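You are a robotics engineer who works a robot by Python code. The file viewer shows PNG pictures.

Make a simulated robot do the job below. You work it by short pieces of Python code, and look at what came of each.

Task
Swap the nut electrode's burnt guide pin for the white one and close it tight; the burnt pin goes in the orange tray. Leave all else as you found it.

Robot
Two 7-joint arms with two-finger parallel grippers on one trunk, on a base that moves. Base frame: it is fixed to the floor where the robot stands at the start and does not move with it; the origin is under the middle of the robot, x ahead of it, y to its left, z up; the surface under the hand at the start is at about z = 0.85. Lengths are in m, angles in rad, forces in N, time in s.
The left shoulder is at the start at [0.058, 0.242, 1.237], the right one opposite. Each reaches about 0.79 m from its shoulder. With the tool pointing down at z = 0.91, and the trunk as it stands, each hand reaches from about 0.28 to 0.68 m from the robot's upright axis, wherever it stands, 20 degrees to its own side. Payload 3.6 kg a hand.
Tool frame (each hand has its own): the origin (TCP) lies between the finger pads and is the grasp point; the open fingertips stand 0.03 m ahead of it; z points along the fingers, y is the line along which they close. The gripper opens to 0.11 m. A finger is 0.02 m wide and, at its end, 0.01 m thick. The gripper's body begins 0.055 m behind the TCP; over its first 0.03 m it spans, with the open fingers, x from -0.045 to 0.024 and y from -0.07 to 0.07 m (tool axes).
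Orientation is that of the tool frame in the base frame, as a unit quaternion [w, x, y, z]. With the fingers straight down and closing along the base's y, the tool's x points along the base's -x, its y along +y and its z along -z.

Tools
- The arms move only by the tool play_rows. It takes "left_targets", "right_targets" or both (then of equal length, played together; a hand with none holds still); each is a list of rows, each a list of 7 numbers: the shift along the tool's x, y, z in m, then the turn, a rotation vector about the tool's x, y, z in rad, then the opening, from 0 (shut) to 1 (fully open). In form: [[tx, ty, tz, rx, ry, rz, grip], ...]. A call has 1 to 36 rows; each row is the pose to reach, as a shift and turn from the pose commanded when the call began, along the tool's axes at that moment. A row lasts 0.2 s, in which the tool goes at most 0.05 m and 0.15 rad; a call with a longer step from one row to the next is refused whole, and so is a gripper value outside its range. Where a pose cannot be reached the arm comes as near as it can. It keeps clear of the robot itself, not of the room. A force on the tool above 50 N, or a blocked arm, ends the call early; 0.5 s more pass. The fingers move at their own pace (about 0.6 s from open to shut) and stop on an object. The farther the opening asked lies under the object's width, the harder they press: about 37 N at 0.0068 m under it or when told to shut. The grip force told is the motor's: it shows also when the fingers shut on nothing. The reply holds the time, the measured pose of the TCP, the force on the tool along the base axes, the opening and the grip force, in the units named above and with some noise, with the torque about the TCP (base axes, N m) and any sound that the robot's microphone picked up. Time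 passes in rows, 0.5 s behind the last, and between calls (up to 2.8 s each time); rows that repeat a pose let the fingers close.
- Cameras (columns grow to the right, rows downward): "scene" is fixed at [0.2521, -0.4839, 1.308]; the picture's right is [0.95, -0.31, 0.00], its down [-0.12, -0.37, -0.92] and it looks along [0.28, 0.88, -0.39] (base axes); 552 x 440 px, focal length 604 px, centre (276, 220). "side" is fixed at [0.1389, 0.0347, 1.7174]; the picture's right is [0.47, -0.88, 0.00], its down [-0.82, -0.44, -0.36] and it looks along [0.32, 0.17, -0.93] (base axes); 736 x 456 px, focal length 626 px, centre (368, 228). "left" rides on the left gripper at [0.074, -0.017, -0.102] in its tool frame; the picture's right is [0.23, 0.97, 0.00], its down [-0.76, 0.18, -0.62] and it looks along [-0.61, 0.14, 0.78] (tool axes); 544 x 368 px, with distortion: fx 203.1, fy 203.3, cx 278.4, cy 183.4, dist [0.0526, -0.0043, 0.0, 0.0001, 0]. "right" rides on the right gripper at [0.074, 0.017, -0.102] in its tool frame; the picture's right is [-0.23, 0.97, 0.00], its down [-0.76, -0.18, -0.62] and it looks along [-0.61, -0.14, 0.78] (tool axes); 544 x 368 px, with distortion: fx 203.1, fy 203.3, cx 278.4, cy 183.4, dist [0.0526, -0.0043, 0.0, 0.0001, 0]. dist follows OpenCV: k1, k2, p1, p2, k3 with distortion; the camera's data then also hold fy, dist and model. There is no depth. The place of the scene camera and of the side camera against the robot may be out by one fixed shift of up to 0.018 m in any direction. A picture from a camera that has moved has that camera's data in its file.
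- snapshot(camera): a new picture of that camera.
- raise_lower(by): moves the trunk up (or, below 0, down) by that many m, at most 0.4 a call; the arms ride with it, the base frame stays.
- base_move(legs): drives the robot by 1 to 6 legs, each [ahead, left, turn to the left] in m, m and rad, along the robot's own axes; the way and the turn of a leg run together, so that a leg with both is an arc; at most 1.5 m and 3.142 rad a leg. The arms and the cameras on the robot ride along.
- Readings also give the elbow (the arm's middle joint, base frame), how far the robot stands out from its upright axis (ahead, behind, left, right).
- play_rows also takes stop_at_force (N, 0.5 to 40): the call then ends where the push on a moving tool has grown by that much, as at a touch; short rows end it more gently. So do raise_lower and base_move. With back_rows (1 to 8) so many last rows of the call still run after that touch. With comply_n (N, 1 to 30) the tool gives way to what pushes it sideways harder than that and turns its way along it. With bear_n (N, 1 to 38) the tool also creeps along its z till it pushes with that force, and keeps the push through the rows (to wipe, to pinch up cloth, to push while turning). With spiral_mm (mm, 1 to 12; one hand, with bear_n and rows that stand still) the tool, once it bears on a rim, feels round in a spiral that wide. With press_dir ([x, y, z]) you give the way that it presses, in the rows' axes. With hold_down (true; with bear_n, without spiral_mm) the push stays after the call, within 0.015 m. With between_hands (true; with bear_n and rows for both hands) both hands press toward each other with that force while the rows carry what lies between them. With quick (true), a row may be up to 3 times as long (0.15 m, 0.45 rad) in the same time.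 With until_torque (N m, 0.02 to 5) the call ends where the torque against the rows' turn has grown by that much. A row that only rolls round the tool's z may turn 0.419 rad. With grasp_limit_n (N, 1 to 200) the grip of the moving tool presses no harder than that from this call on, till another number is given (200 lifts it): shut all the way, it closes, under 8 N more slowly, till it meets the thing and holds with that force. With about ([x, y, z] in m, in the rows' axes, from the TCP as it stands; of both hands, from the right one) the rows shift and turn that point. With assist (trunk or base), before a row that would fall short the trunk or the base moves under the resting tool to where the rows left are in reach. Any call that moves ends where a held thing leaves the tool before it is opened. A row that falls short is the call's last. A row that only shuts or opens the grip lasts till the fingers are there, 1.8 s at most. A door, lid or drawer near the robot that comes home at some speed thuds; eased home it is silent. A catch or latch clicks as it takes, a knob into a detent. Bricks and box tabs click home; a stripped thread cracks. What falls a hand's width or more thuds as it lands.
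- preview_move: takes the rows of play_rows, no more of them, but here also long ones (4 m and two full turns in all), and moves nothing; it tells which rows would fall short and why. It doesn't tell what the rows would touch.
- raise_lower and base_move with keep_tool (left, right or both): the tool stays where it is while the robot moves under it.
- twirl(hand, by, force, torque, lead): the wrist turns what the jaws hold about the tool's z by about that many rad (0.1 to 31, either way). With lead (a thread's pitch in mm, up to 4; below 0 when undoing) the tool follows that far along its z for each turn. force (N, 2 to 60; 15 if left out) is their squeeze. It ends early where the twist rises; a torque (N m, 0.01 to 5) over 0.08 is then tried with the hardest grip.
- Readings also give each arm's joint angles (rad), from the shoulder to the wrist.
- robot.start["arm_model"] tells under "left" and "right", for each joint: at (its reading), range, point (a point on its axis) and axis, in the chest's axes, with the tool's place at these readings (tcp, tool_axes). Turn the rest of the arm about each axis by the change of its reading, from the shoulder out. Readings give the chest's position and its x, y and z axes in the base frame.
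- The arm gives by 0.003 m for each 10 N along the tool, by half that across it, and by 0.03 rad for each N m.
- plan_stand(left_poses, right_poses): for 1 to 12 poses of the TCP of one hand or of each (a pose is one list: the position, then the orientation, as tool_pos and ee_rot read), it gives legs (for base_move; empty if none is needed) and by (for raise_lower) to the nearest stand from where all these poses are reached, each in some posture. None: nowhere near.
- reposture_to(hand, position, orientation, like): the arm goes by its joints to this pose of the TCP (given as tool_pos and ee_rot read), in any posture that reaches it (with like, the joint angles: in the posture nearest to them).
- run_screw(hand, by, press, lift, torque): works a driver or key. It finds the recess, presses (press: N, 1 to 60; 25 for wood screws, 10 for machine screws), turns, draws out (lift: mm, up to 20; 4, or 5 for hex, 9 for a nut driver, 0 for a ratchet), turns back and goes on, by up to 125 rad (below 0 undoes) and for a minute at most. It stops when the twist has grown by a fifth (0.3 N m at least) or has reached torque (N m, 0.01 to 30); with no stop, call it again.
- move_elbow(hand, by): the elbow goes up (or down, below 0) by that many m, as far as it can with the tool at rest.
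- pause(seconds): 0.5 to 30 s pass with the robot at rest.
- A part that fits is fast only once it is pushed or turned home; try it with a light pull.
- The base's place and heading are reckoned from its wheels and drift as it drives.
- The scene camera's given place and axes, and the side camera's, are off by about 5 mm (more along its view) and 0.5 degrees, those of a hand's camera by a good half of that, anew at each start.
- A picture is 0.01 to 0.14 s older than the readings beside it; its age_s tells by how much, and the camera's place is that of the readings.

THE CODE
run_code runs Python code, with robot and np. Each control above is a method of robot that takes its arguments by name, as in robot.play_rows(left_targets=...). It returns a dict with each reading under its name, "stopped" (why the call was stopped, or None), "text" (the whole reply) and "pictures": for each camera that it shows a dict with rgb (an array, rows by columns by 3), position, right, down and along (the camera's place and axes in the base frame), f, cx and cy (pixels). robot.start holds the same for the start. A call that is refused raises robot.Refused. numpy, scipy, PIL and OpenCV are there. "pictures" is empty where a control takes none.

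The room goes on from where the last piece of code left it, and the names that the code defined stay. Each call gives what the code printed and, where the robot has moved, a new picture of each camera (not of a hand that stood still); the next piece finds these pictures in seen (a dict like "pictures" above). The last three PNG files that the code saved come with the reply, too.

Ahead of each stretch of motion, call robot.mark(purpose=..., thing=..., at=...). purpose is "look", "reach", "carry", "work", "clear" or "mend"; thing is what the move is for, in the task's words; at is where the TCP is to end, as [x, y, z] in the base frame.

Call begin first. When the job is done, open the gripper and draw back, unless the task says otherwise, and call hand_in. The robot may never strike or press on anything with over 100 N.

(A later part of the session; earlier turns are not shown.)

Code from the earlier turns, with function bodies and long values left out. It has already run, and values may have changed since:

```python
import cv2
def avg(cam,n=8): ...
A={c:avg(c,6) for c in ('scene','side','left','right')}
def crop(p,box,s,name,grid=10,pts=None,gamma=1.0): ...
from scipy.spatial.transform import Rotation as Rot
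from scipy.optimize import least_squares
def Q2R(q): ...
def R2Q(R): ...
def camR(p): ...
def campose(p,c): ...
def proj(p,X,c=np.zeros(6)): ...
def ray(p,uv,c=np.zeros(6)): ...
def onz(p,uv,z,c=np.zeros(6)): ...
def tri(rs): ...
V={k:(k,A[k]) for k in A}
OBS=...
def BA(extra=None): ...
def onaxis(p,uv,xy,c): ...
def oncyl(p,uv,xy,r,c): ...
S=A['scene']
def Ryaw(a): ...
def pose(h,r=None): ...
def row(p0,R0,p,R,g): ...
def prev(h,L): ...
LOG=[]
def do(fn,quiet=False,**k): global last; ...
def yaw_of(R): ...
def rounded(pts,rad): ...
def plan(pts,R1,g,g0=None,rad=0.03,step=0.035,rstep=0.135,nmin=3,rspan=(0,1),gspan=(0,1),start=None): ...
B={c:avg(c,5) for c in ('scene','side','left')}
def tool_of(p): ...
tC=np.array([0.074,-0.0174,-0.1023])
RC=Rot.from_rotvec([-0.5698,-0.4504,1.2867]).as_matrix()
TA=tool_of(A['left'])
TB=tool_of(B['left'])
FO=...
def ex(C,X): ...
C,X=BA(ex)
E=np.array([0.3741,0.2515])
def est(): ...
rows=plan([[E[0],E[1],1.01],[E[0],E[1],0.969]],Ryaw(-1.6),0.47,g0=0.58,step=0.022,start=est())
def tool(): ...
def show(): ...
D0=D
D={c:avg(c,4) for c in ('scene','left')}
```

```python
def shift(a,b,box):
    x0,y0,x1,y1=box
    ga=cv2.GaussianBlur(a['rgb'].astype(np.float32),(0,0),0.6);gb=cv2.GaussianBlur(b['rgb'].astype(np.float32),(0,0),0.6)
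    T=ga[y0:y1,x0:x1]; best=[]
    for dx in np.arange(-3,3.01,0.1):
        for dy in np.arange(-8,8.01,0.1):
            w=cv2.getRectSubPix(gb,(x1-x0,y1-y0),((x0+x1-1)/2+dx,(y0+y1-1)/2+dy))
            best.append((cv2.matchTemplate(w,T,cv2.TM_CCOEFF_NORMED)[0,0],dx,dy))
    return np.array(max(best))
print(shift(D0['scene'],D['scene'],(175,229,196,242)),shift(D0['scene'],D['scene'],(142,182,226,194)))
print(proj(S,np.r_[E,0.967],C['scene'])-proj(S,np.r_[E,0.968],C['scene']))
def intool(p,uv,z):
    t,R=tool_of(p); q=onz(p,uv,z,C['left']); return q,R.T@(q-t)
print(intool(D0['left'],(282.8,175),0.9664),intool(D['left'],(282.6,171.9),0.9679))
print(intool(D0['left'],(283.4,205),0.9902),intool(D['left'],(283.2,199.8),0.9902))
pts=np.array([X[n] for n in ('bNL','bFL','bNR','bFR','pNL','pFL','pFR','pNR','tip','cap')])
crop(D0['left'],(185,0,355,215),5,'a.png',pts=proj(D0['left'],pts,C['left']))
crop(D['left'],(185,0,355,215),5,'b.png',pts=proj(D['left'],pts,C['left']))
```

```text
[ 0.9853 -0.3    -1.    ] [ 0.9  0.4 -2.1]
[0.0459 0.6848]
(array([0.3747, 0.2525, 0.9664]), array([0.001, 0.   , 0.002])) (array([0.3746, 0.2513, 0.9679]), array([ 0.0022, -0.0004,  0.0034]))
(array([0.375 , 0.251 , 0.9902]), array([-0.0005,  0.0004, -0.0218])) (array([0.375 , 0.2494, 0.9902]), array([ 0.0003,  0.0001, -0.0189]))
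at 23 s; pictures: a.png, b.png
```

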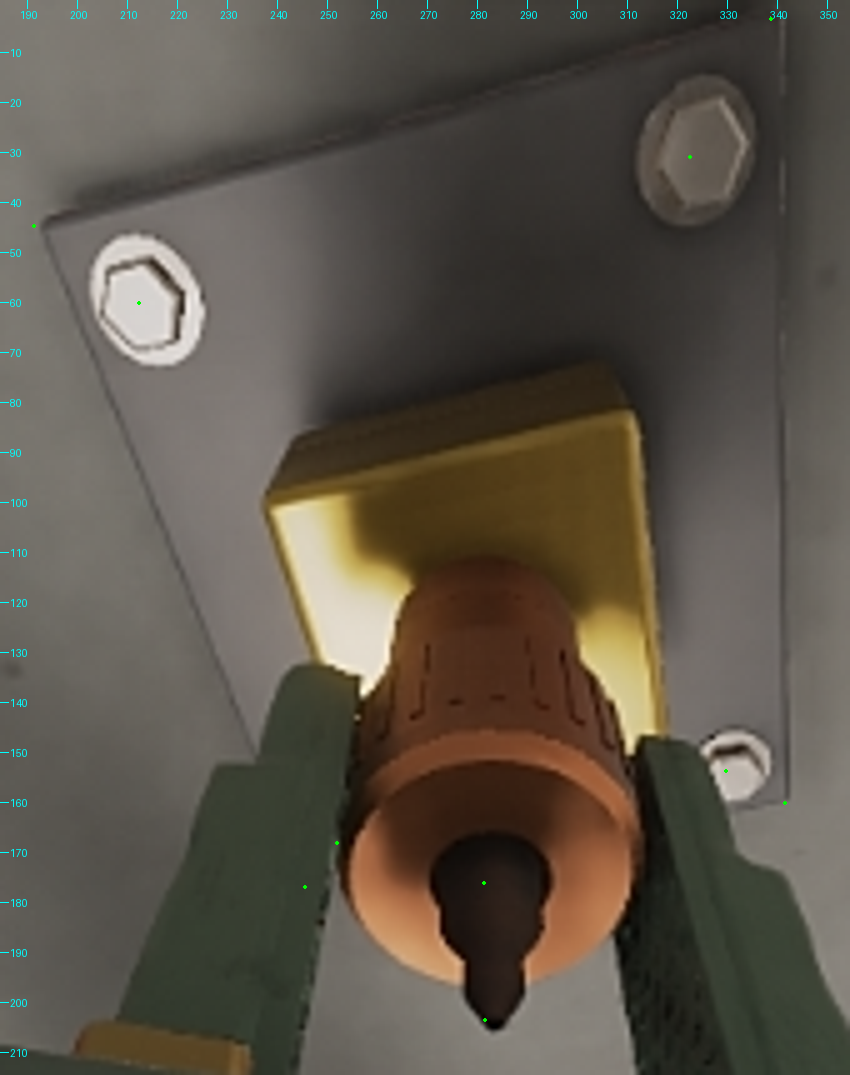

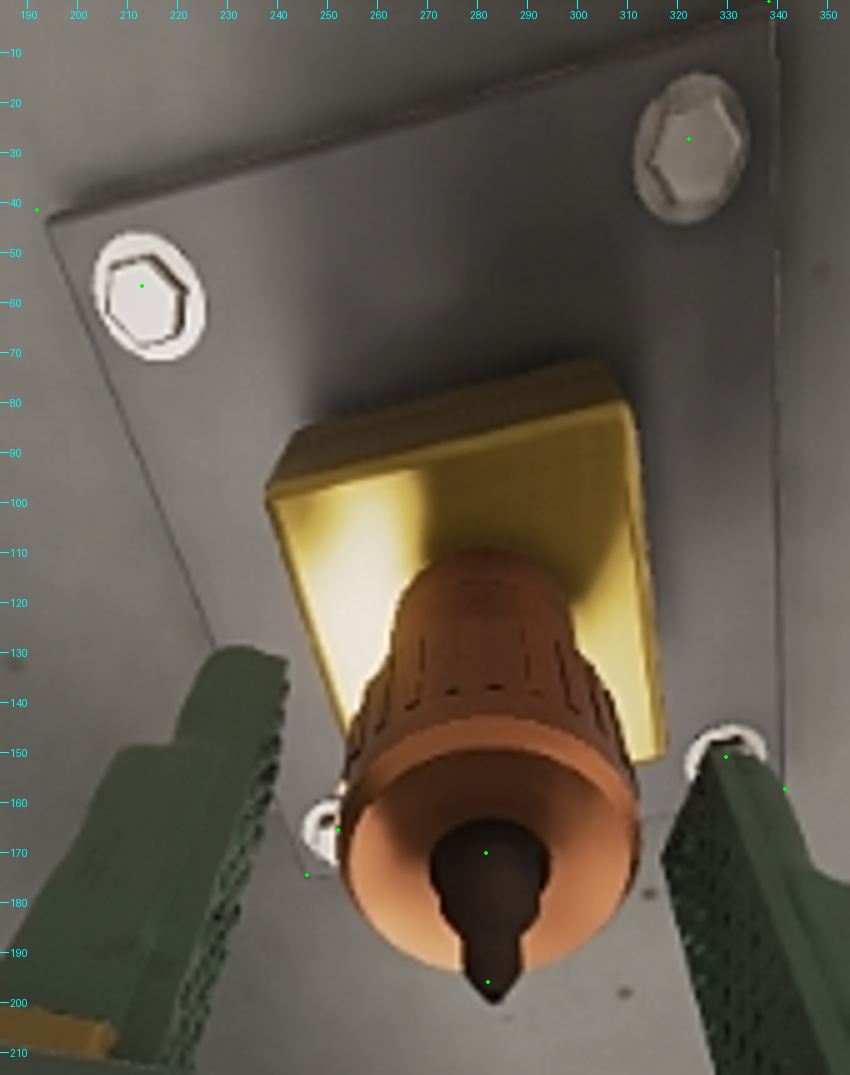

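```python
D1=D
r=do(robot.twirl,hand='left',by=-31,force=20,torque=2.0,lead=-1.5)
show()
D={c:avg(c,4) for c in ('scene','left')}
crop(D['left'],(190,60,370,240),5,'a.png')
crop(D['scene'],(130,170,250,300),7,'b.png')
```

```text
t: 56.2
left_tool_pos: [0.3751, 0.2516, 0.9774]
left_ee_rot: [0.004, -0.41, 0.912, 0.004]
left_contact_force: [0.5, -0.9, -2.6]
left_torque: [0.01, 0.02, -0.01]
left_width: 0.0373
left_grasp_force: 17.4
left_joint angles: [1.466, 1.059, -1.58, 2.203, 1.929, -1.794, 2.559]
robot x, y, heading: [0.0011, 0.0008, 0.005]
chest position: [0.0369, 0.0014, 1.2399]
fingers rolled: -15.01
strokes: 6
stopped: it has come off its thread and is still held
cam-tool [0.3759 0.2503 0.978 ] yaw 0.845 z [ 0.0038  0.0085 -1.    ]
at 56 s; pictures: scene, left, side, a.png, b.png
```

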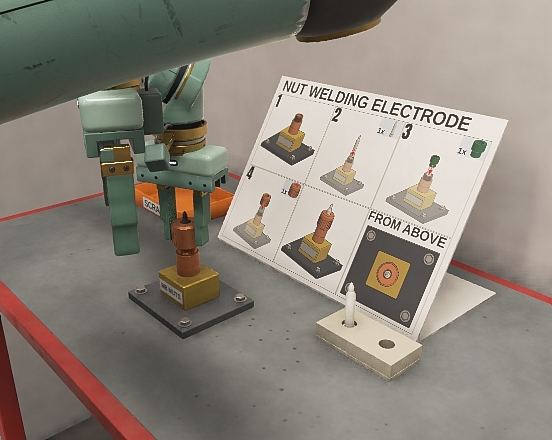

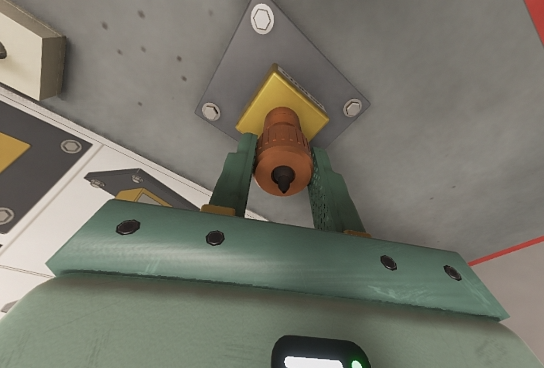

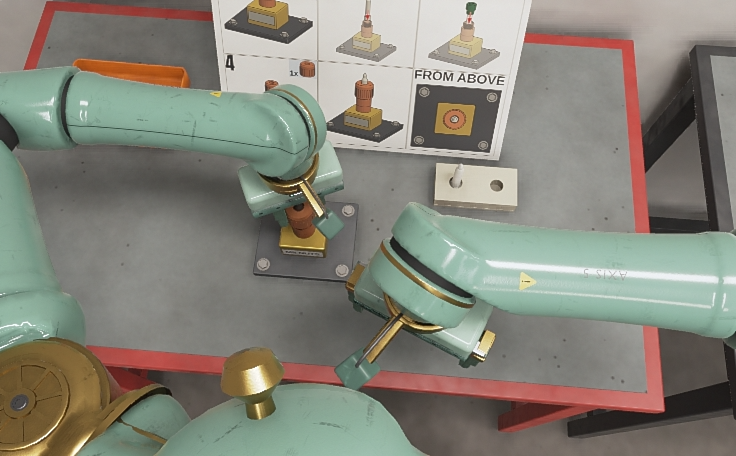

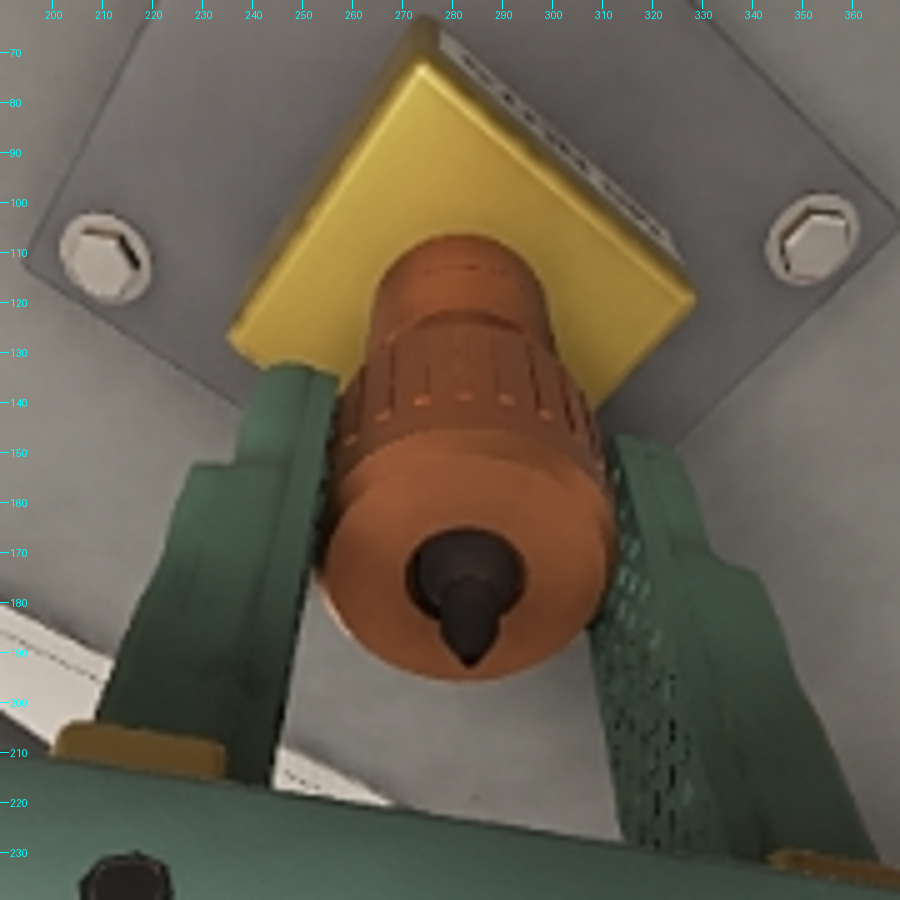

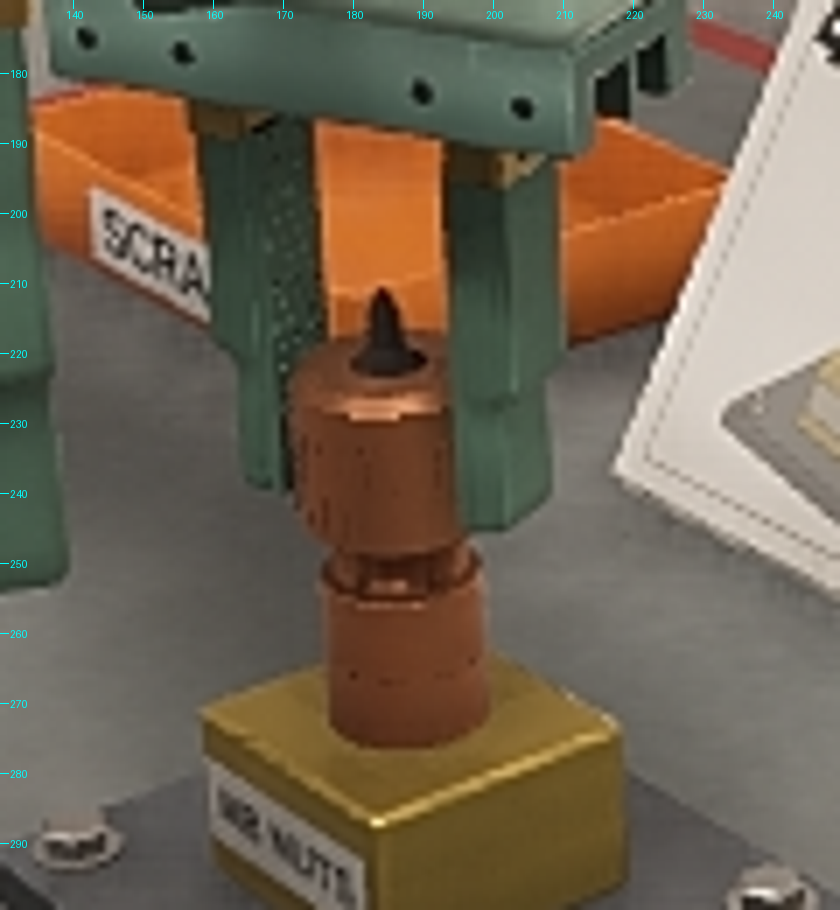

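```python
D2=D; Toff=est()
CAPXY=np.array([0.36,0.40])
robot.mark(purpose='carry',thing="nut electrode's cap",at=[0.36,0.40,0.886])
st=est()
rows=plan([st[0]+[0,0,0.064]],None,0.0,step=0.016,start=st)
r=do(robot.play_rows,left_targets=rows,grasp_limit_n=20)
show()
D={c:avg(c,5) for c in ('scene','left','side')}
crop(D['left'],(190,20,370,220),5,'a.png')
crop(D['scene'],(140,160,235,290),8,'b.png')
crop(D['side'],(260,160,345,260),9,'c.png')
```

```text
t: 57.8
left_tool_pos: [0.3745, 0.2514, 1.0426]
left_ee_rot: [0.004, -0.41, 0.912, 0.004]
left_contact_force: [-0.7, 0.5, -1.8]
left_torque: [-0.02, 0.0, -0.03]
left_width: 0.0373
left_grasp_force: 17.9
left_joint angles: [1.646, 1.073, -1.553, 2.232, 2.169, -1.925, 2.628]
left joints allow a turn about the tool's z of: [6.109, -0.349]
robot x, y, heading: [0.0011, 0.0008, 0.005]
chest position: [0.0371, 0.0014, 1.2398]
cam-tool [0.3761 0.2514 1.0441] yaw 0.845 z [ 0.0035  0.0078 -1.    ]
at 58 s; pictures: scene, left, side, a.png, b.png, c.png
```

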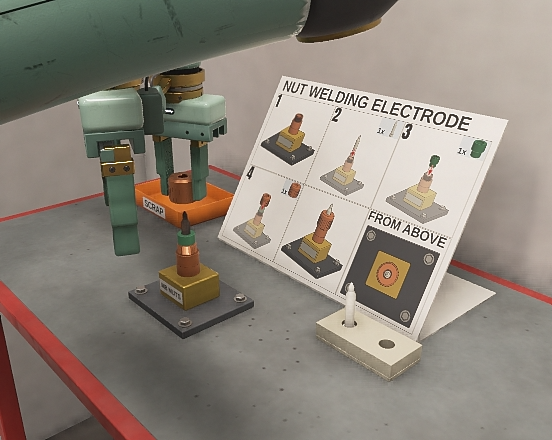

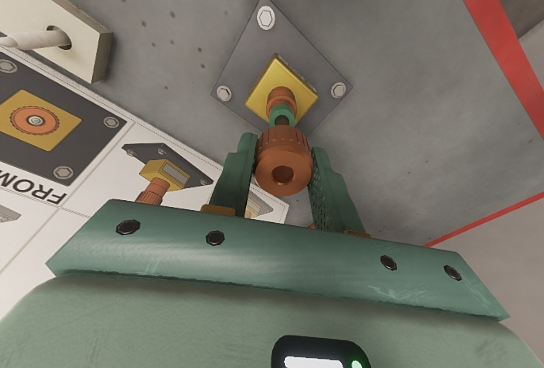

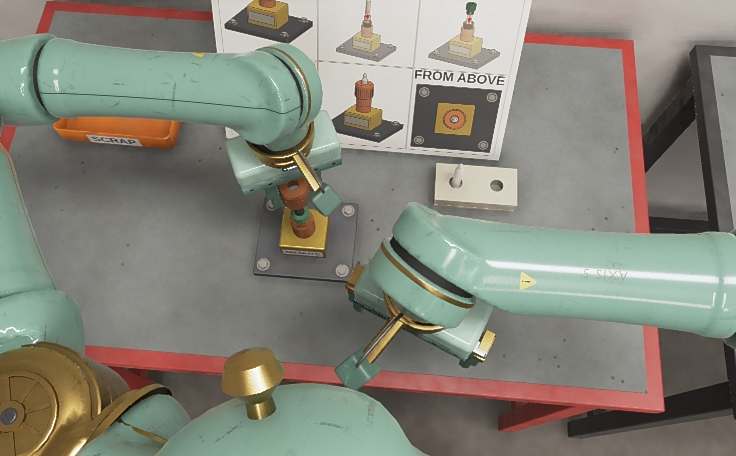

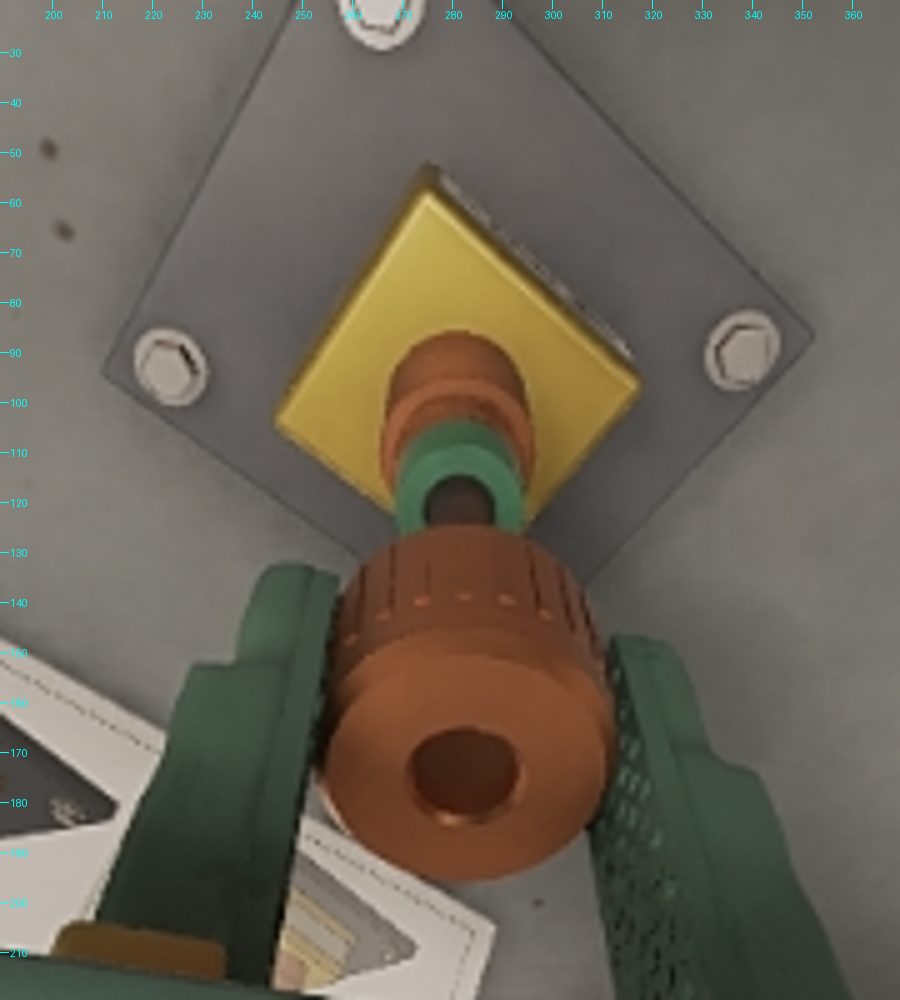

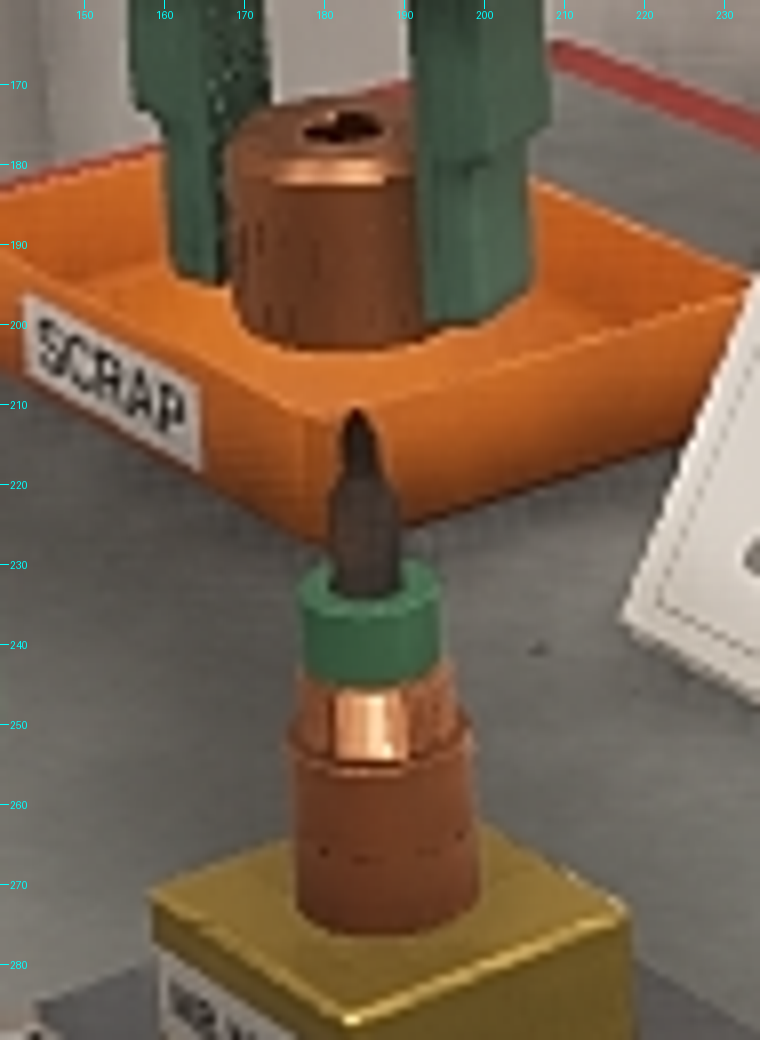

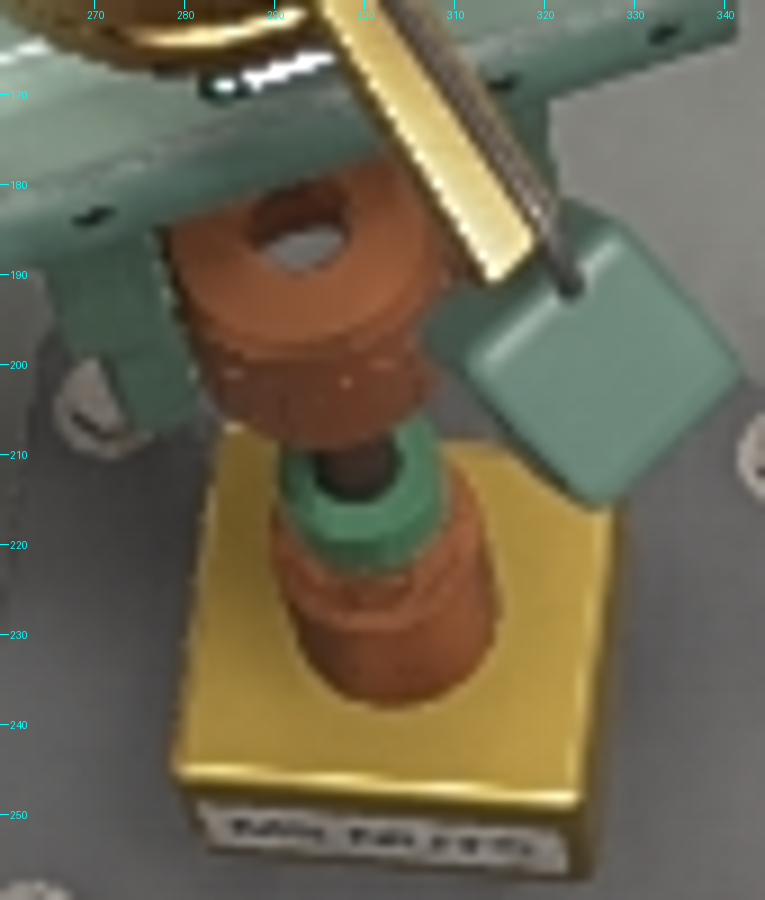

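```python
D3=D
rows=plan([[0.36,0.40,1.043],[0.36,0.40,0.894]],Ryaw(-0.15),0.0,rad=0.1,step=0.035,rspan=(0,0.85),start=est())
print(len(rows),robot.preview_move(left_targets=rows)['text'])
r=do(robot.play_rows,left_targets=rows,quiet=True);print(r['left_tool_pos'],r['left_contact_force'],r['stopped'])
r=do(robot.play_rows,left_targets=[[0,0,0.002*i,0,0,0,0] for i in range(1,8)],stop_at_force=3)
show()
D={c:avg(c,4) for c in ('scene','left','side')}
crop(D['left'],(190,60,370,240),5,'a.png')
crop(D['scene'],(110,190,215,290),8,'b.png')
```

```text
11 every row is in reach
[0.3591, 0.4021, 0.8924] [0.2, 0.4, -2.9] None
t: 62.1
left_tool_pos: [0.3586, 0.401, 0.8847]
left_ee_rot: [-0.001, 0.073, 0.997, 0.0]
left_contact_force: [0.3, 0.3, -1.9]
left_torque: [-0.04, -0.01, 0.0]
left_width: 0.0373
left_grasp_force: 17.4
left_joint angles: [1.159, 1.372, -1.548, 1.981, 1.663, -1.391, 0.916]
left joints allow a turn about the tool's z of: [3.84, -2.094]
robot x, y, heading: [0.0011, 0.0008, 0.005]
chest position: [0.0368, 0.0014, 1.2399]
stopped in row 6 (left hand): the force on the tool changed by as much as was asked; the commanded pose now lies on the row's line, as far along as the tool got
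cam-tool [0.3602 0.4007 0.8835] yaw -0.150 z [-0.0026  0.0001 -1.    ]
at 62 s; pictures: scene, left, side, a.png, b.png
```

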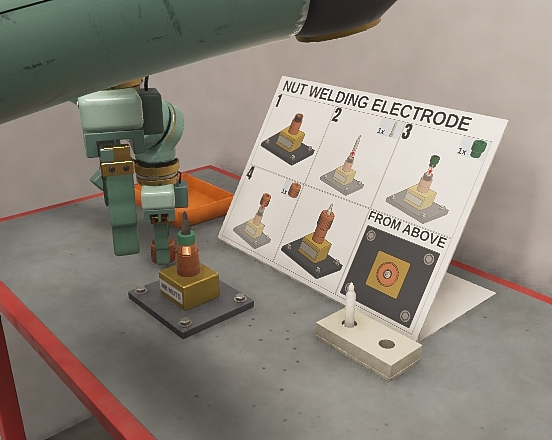

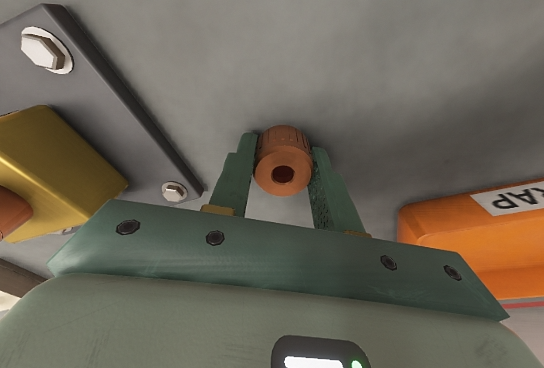

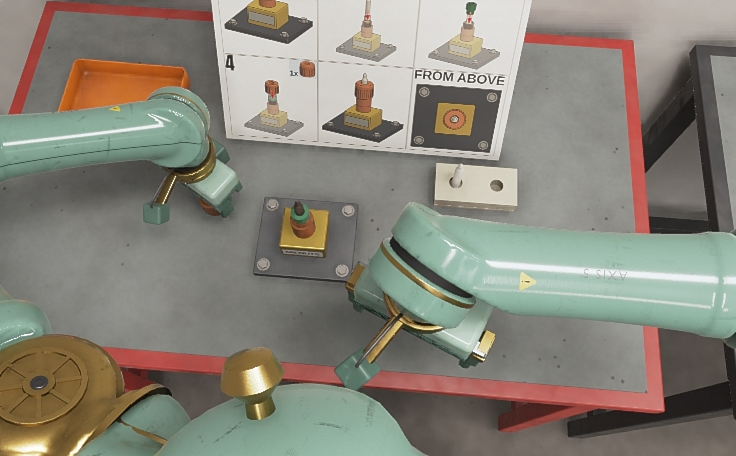

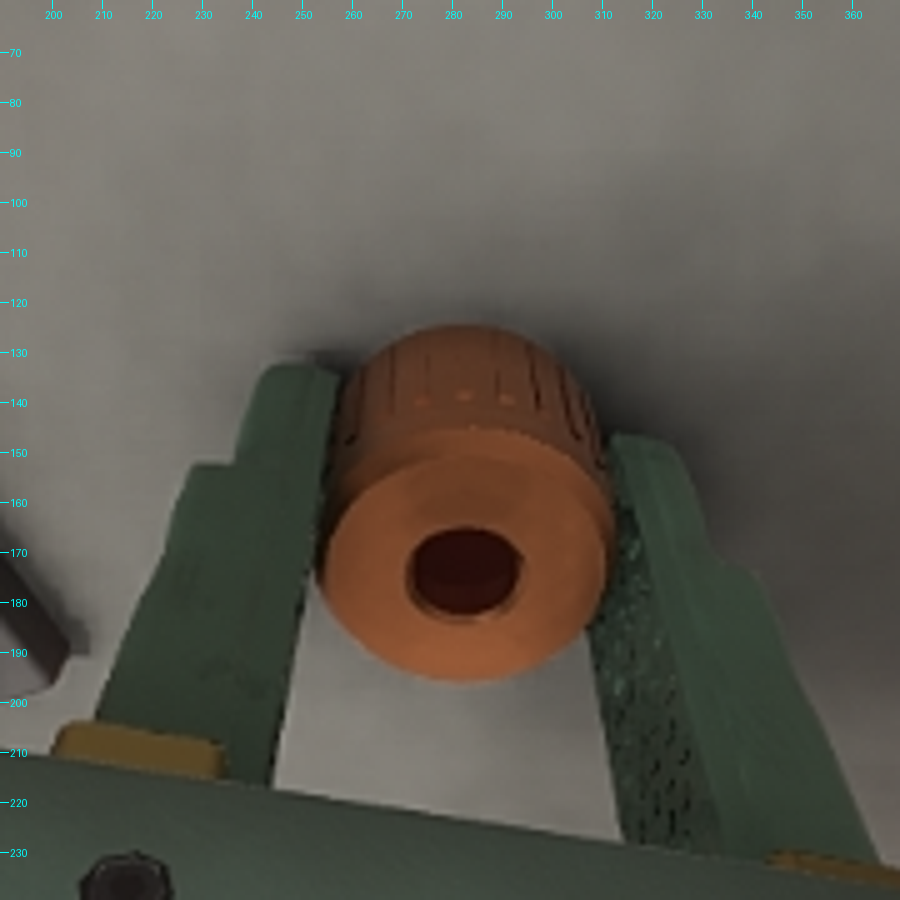

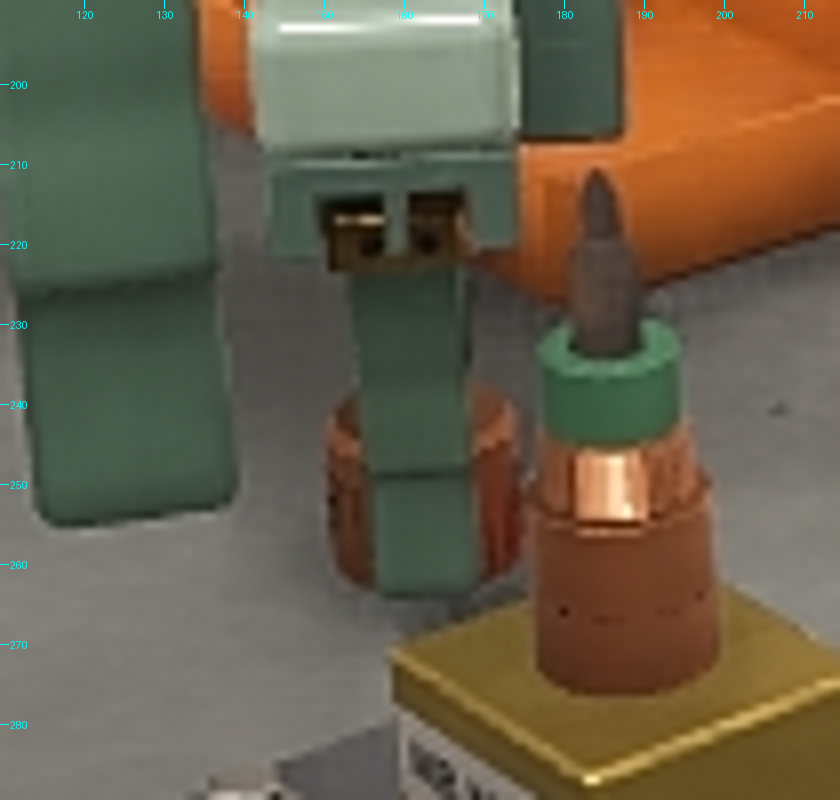

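```python
D4=D; Tcapdown=est(); print(Tcapdown[0])
cs=C['scene']
print('sleeve L/R',onaxis(S,(176.6,233.5),E,cs),onaxis(S,(194.5,232.3),E,cs))
print('sleeve top',oncyl(S,(185.7,236.6),E,0.012,cs),'bottom',oncyl(S,(186,245),E,0.012,cs),'neck bottom',oncyl(S,(186.5,254.5),E,0.0135,cs))
pts=np.array([X[n] for n in X])
crop(D3['left'],(200,0,360,135),7,'a.png',pts=proj(D3['left'],pts,C['left']))
crop(D3['left'],(0,0,130,100),8,'b.png',pts=proj(D3['left'],pts,C['left']))
crop(D2['left'],(185,0,380,200),5.5,'c.png',pts=proj(D2['left'],pts,C['left']))
```

```text
[0.3594 0.4008 0.8841]
sleeve L/R (np.float64(-0.011953103404792064), np.float64(0.9588933613254048)) (np.float64(0.011844707624929566), np.float64(0.9588481915303042))
sleeve top [0.372  0.2397 0.9588] bottom [0.3717 0.2397 0.9465] neck bottom [0.3713 0.2383 0.9331]
at 62 s; pictures: a.png, b.png, c.png
```

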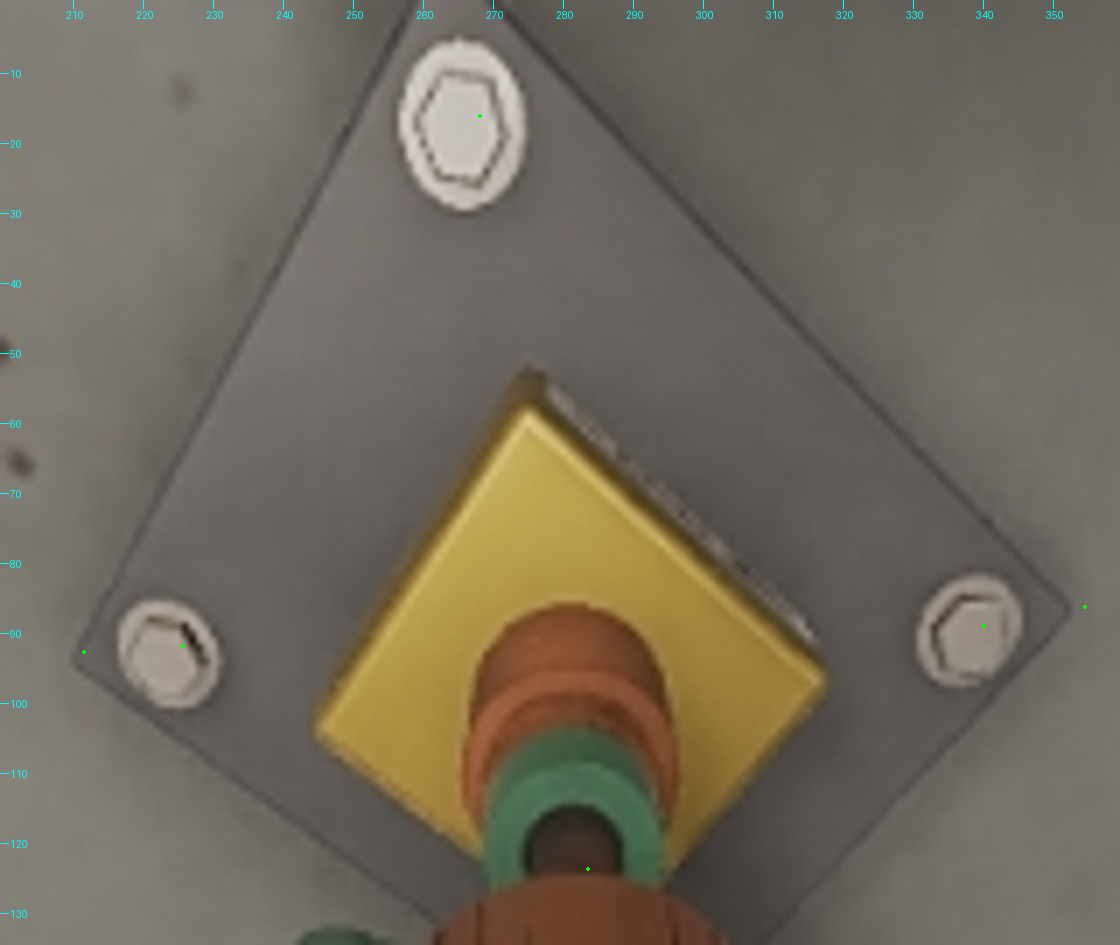

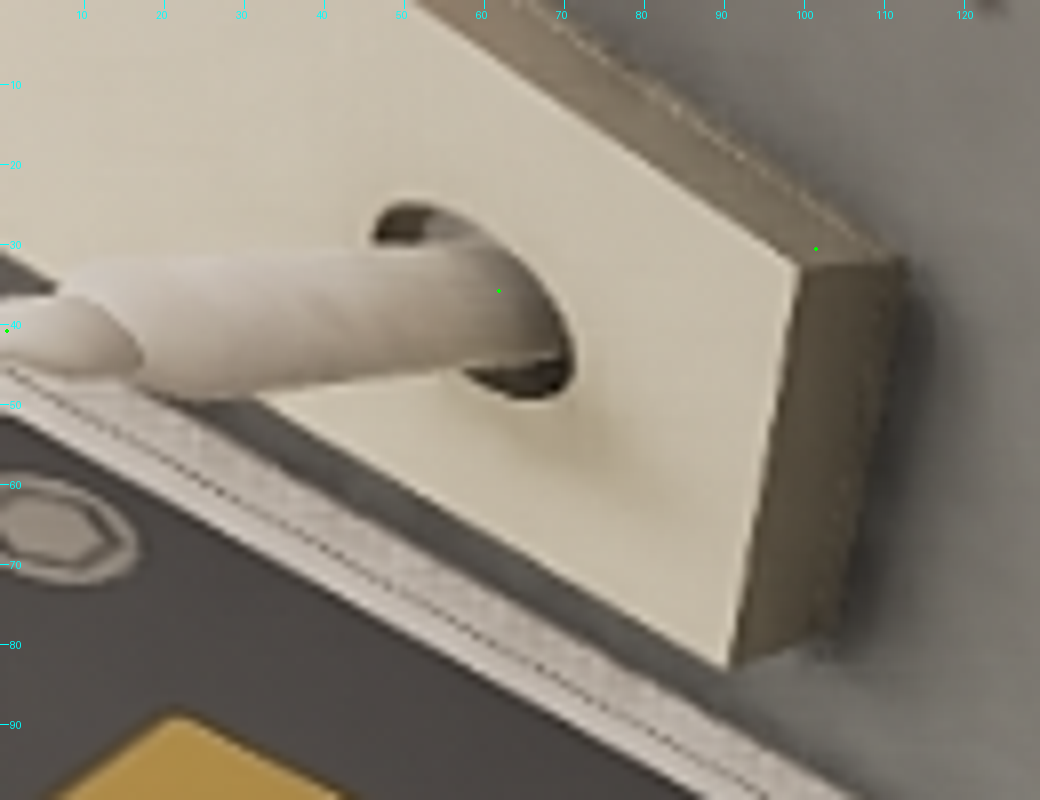

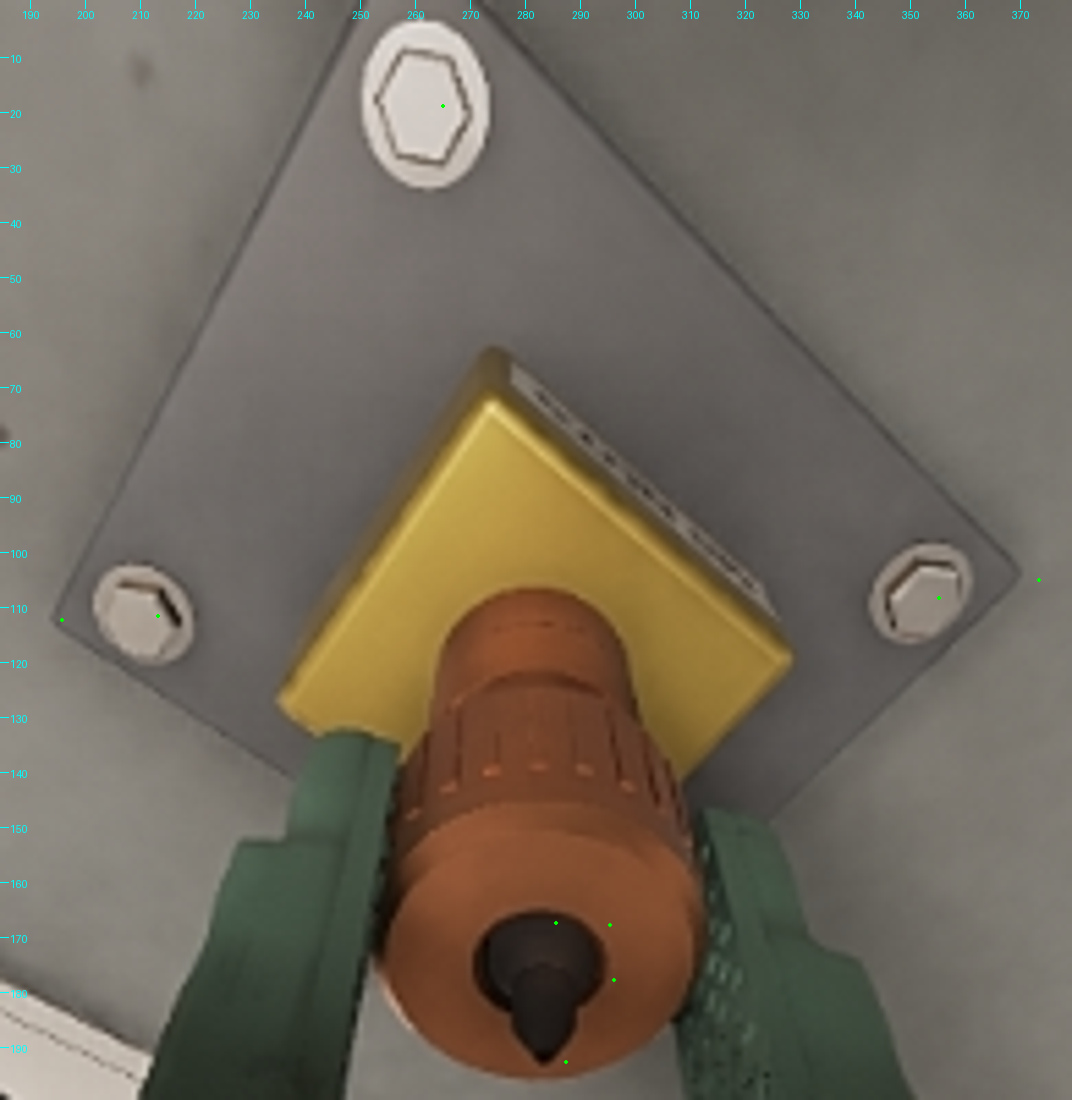

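```python
from scipy.ndimage import map_coordinates, gaussian_filter
def meanpose(p,r):
    t,R=tool_of(p); p1,R1=pose('left',r); return (t+p1)/2, R@Rot.from_rotvec(Rot.from_matrix(R.T@R1).as_rotvec()/2).as_matrix()
def view(p,T):
    q=dict(p); R=T[1]@RC; q['position']=T[0]+T[1]@tC; q['right'],q['down'],q['along']=R.T; return q
def samp(img,uv): return np.stack([map_coordinates(img[...,k],[uv[...,1],uv[...,0]],order=1,mode='nearest') for k in range(3)],-1)
def edges(img,uv,nrm,rng=3.5,f=lambda c:c.mean(-1),ok=None,minc=18):
    # strongest fall of f along the normal
    s=np.arange(-rng,rng+.01,0.1); out=[];keep=[]
    for i,(u,n) in enumerate(zip(uv,nrm)):
        if not(4<u[0]<img.shape[1]-5 and 4<u[1]<img.shape[0]-5): continue
        a=f(samp(img,u+(s[:,None]-0.8)*n)); b=f(samp(img,u+(s[:,None]+0.8)*n)); g=gaussian_filter(a-b,3)
        j=g.argmax()
        if j<2 or j>len(s)-3 or g[j]<minc: continue
        e=u+s[j]*n
        if ok and not ok(samp(img,(e-1.3*n)[None])[0],samp(img,(e+1.8*n)[None])[0],samp(img,(e+3.2*n)[None])[0]): continue
        out.append(e);keep.append(i)
    return np.array(keep,int),np.array(out).reshape(-1,2)
TH=np.linspace(0,2*np.pi,36,endpoint=False)
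def circ(c,r,th=TH): return np.array(c)+r*np.c_[np.cos(th),np.sin(th),0*th]
def circ_uv(p,cc,c,r):
    uv=proj(p,circ(c,r),cc); t=np.roll(uv,-1,0)-np.roll(uv,1,0); n=np.c_[t[:,1],-t[:,0]]; n/=np.linalg.norm(n,axis=1,keepdims=True)
    if ((uv-uv.mean(0))*n).sum()<0:n=-n
    return uv,n
grey=lambda c:(c.max()-c.min())/c.max()<0.2
def washer(p,cc,c,guess=None,rw=0.009):
    uv,n=circ_uv(p,cc,c,rw); c0=proj(p,np.array(c),cc); d=np.zeros(2) if guess is None else np.array(guess)-c0
    for rng in (2.0,1.2):
        k,e=edges(p['rgb'],uv+d,n,rng,ok=lambda a,b,c:grey(a) and grey(b) and abs(b.mean()-c.mean())<20,minc=12)
        if len(k)<14: return None
        M=np.c_[n[k],np.ones(len(k))]; y=((e-uv[k])*n[k]).sum(1)
        s=least_squares(lambda x:np.r_[M@x-y,x[2]*0.7],np.r_[d,0],loss='soft_l1',f_scale=0.2); d=s.x[:2]
    return c0+d,s.x[2],len(k),np.std(s.fun)
HV={'left':(A['left'],robot.start),'l1':(B['left'],LOG[0]),'d0':(D0['left'],LOG[1]),'d1':(D1['left'],LOG[2]),'d2':(D2['left'],LOG[3]),'d3':(D3['left'],LOG[4]),'d4':(D4['left'],LOG[6])}
for v,dd in dict(d0=dict(bNL=(213.7,59.4),bFL=(323.7,29.5),bFR=(331.2,152.6)),d1=dict(bNL=(214.3,58.7),bFL=(322.7,28.7),bFR=(329.7,151.5)),d2=dict(bNR=(261.9,18.5),bFR=(210.6,111.1),bNL=(352,107.4)),d3=dict(bNR=(265.5,17.4),bFR=(223.6,93),bNL=(337.9,89.6),kNL=(99.3,32.8),h1=(58.7,37.1)),d4=dict(bNL=(47,51),bFL=(174,191.5))).items():
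    for n,uv in dd.items(): OBS[n][v]=uv
OBS['kFL']=dict(d3=(90.2,83),side=(435.5,162.4),right=(344.5,208))
for v,(p,r) in HV.items(): V[v]=('left',view(p,meanpose(p,r)))
for n in ('bNL','bNR','bFL','bFR'):
    for v in OBS[n]:
        w=washer(V[v][1],C[V[v][0]],X[n],OBS[n][v]); print(n,v,OBS[n][v],w)
```

```text
bNL side (262.8, 263.8) (array([262.8601, 263.862 ]), np.float64(0.15987838758621353), 35, np.float64(0.15802566247156777))
bNL scene (140.3, 290) (array([140.5127, 290.5206]), np.float64(-0.060043718487472975), 31, np.float64(0.2614066220582901))
bNL left (250.9, 67) (array([251.0112,  67.2452]), np.float64(0.12413579776722083), 26, np.float64(0.08532262172728783))
bNL right (450, 56.4) (array([450.1658,  56.8527]), np.float64(0.019707359261025226), 36, np.float64(0.1418628835273218))
bNL l1 (232.9, 50.4) (array([233.0234,  50.645 ]), np.float64(0.11670266058062215), 36, np.float64(0.10156493248852091))
bNL d0 (213.7, 59.4) (array([213.9872,  60.1433]), np.float64(0.05227345339705177), 36, np.float64(0.13432396799944052))
bNL d1 (214.3, 58.7) (array([214.4753,  59.3214]), np.float64(-0.06132123325464787), 35, np.float64(0.11124883476626643))
bNL d2 (352, 107.4) (array([351.949 , 107.6302]), np.float64(-0.196253625637427), 35, np.float64(0.14660084118112446))
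bNL d3 (337.9, 89.6) (array([337.8792,  89.8497]), np.float64(0.022066149892913386), 34, np.float64(0.1338299566731258))
bNL d4 (47, 51) (array([46.1322, 50.911 ]), np.float64(-0.29487941494031267), 14, np.float64(0.33138782379660797))
bNR side (341.6, 270.1) (array([341.6403, 270.1971]), np.float64(0.11442872365831416), 35, np.float64(0.10366471636436625))
bNR scene (184.3, 322.3) (array([184.5838, 322.4757]), np.float64(-0.019418855788224734), 27, np.float64(0.20457900033233586))
bNR left (189, 79.5) (array([189.367 ,  79.6467]), np.float64(0.12669043036434935), 32, np.float64(0.14941387765434846))
bNR right (367.5, 108.4) (array([367.7441, 108.6094]), np.float64(0.02047357840563336), 29, np.float64(0.21707678879265033))
bNR l1 (259.8, 141.7) (array([259.8763, 141.8659]), np.float64(0.19301572097901024), 25, np.float64(0.12881364758898925))
bNR d2 (261.9, 18.5) (array([261.8223,  19.0027]), np.float64(-0.08473085636405393), 31, np.float64(0.1003603380070985))
bNR d3 (265.5, 17.4) (array([265.615 ,  17.6921]), np.float64(0.03278470007435172), 36, np.float64(0.10825246490199808))
bFL side (271.9, 204.4) (array([271.9853, 204.5631]), np.float64(0.0813149636005864), 29, np.float64(0.14915127357626942))
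bFL left (263.3, 119.6) (array([263.5265, 119.5846]), np.float64(0.08836365712967509), 30, np.float64(0.1463891319260236))
bFL right (460.3, 111) (array([459.7652, 111.5915]), np.float64(0.3858533933097259), 19, np.float64(0.13230796904403594))
bFL l1 (316.7, 28.3) (array([316.7908,  28.2728]), np.float64(-0.06828053054933615), 36, np.float64(0.09732793945446923))
bFL d0 (323.7, 29.5) (array([323.7121,  30.3018]), np.float64(-0.11942137793621313), 33, np.float64(0.20924916391106035))
bFL d1 (322.7, 28.7) (array([322.5796,  29.8922]), np.float64(-0.27631626690953665), 33, np.float64(0.12285335187561511))
bFL d4 (174, 191.5) (array([174.0959, 191.074 ]), np.float64(-0.4252119463249048), 27, np.float64(0.19466413084588338))
bFR side (347.7, 210.3) (array([347.8386, 210.3107]), np.float64(0.12566792458064927), 33, np.float64(0.13746950978338887))
bFR scene (239.7, 298) (array([239.8581, 298.2462]), np.float64(0.06971591472030596), 28, np.float64(0.19461846475409514))
bFR l1 (323.3, 129.3) (array([323.4279, 129.4806]), np.float64(0.06533710330275473), 35, np.float64(0.19370011000962292))
bFR d0 (331.2, 152.6) (array([330.6255, 153.0645]), np.float64(-0.13001194460367185), 22, np.float64(0.1654470247674104))
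bFR d1 (329.7, 151.5) (array([329.6957, 151.8451]), np.float64(-0.008722437606740633), 20, np.float64(0.08579470903726075))
bFR d2 (210.6, 111.1) (array([210.7345, 111.3993]), np.float64(-0.1021075435858952), 34, np.float64(0.18071364400303117))
bFR d3 (223.6, 93) (array([223.6142,  93.135 ]), np.float64(0.013644996849550443), 33, np.float64(0.08447872609151166))
at 62 s; pictures: none, as the robot has not moved
```

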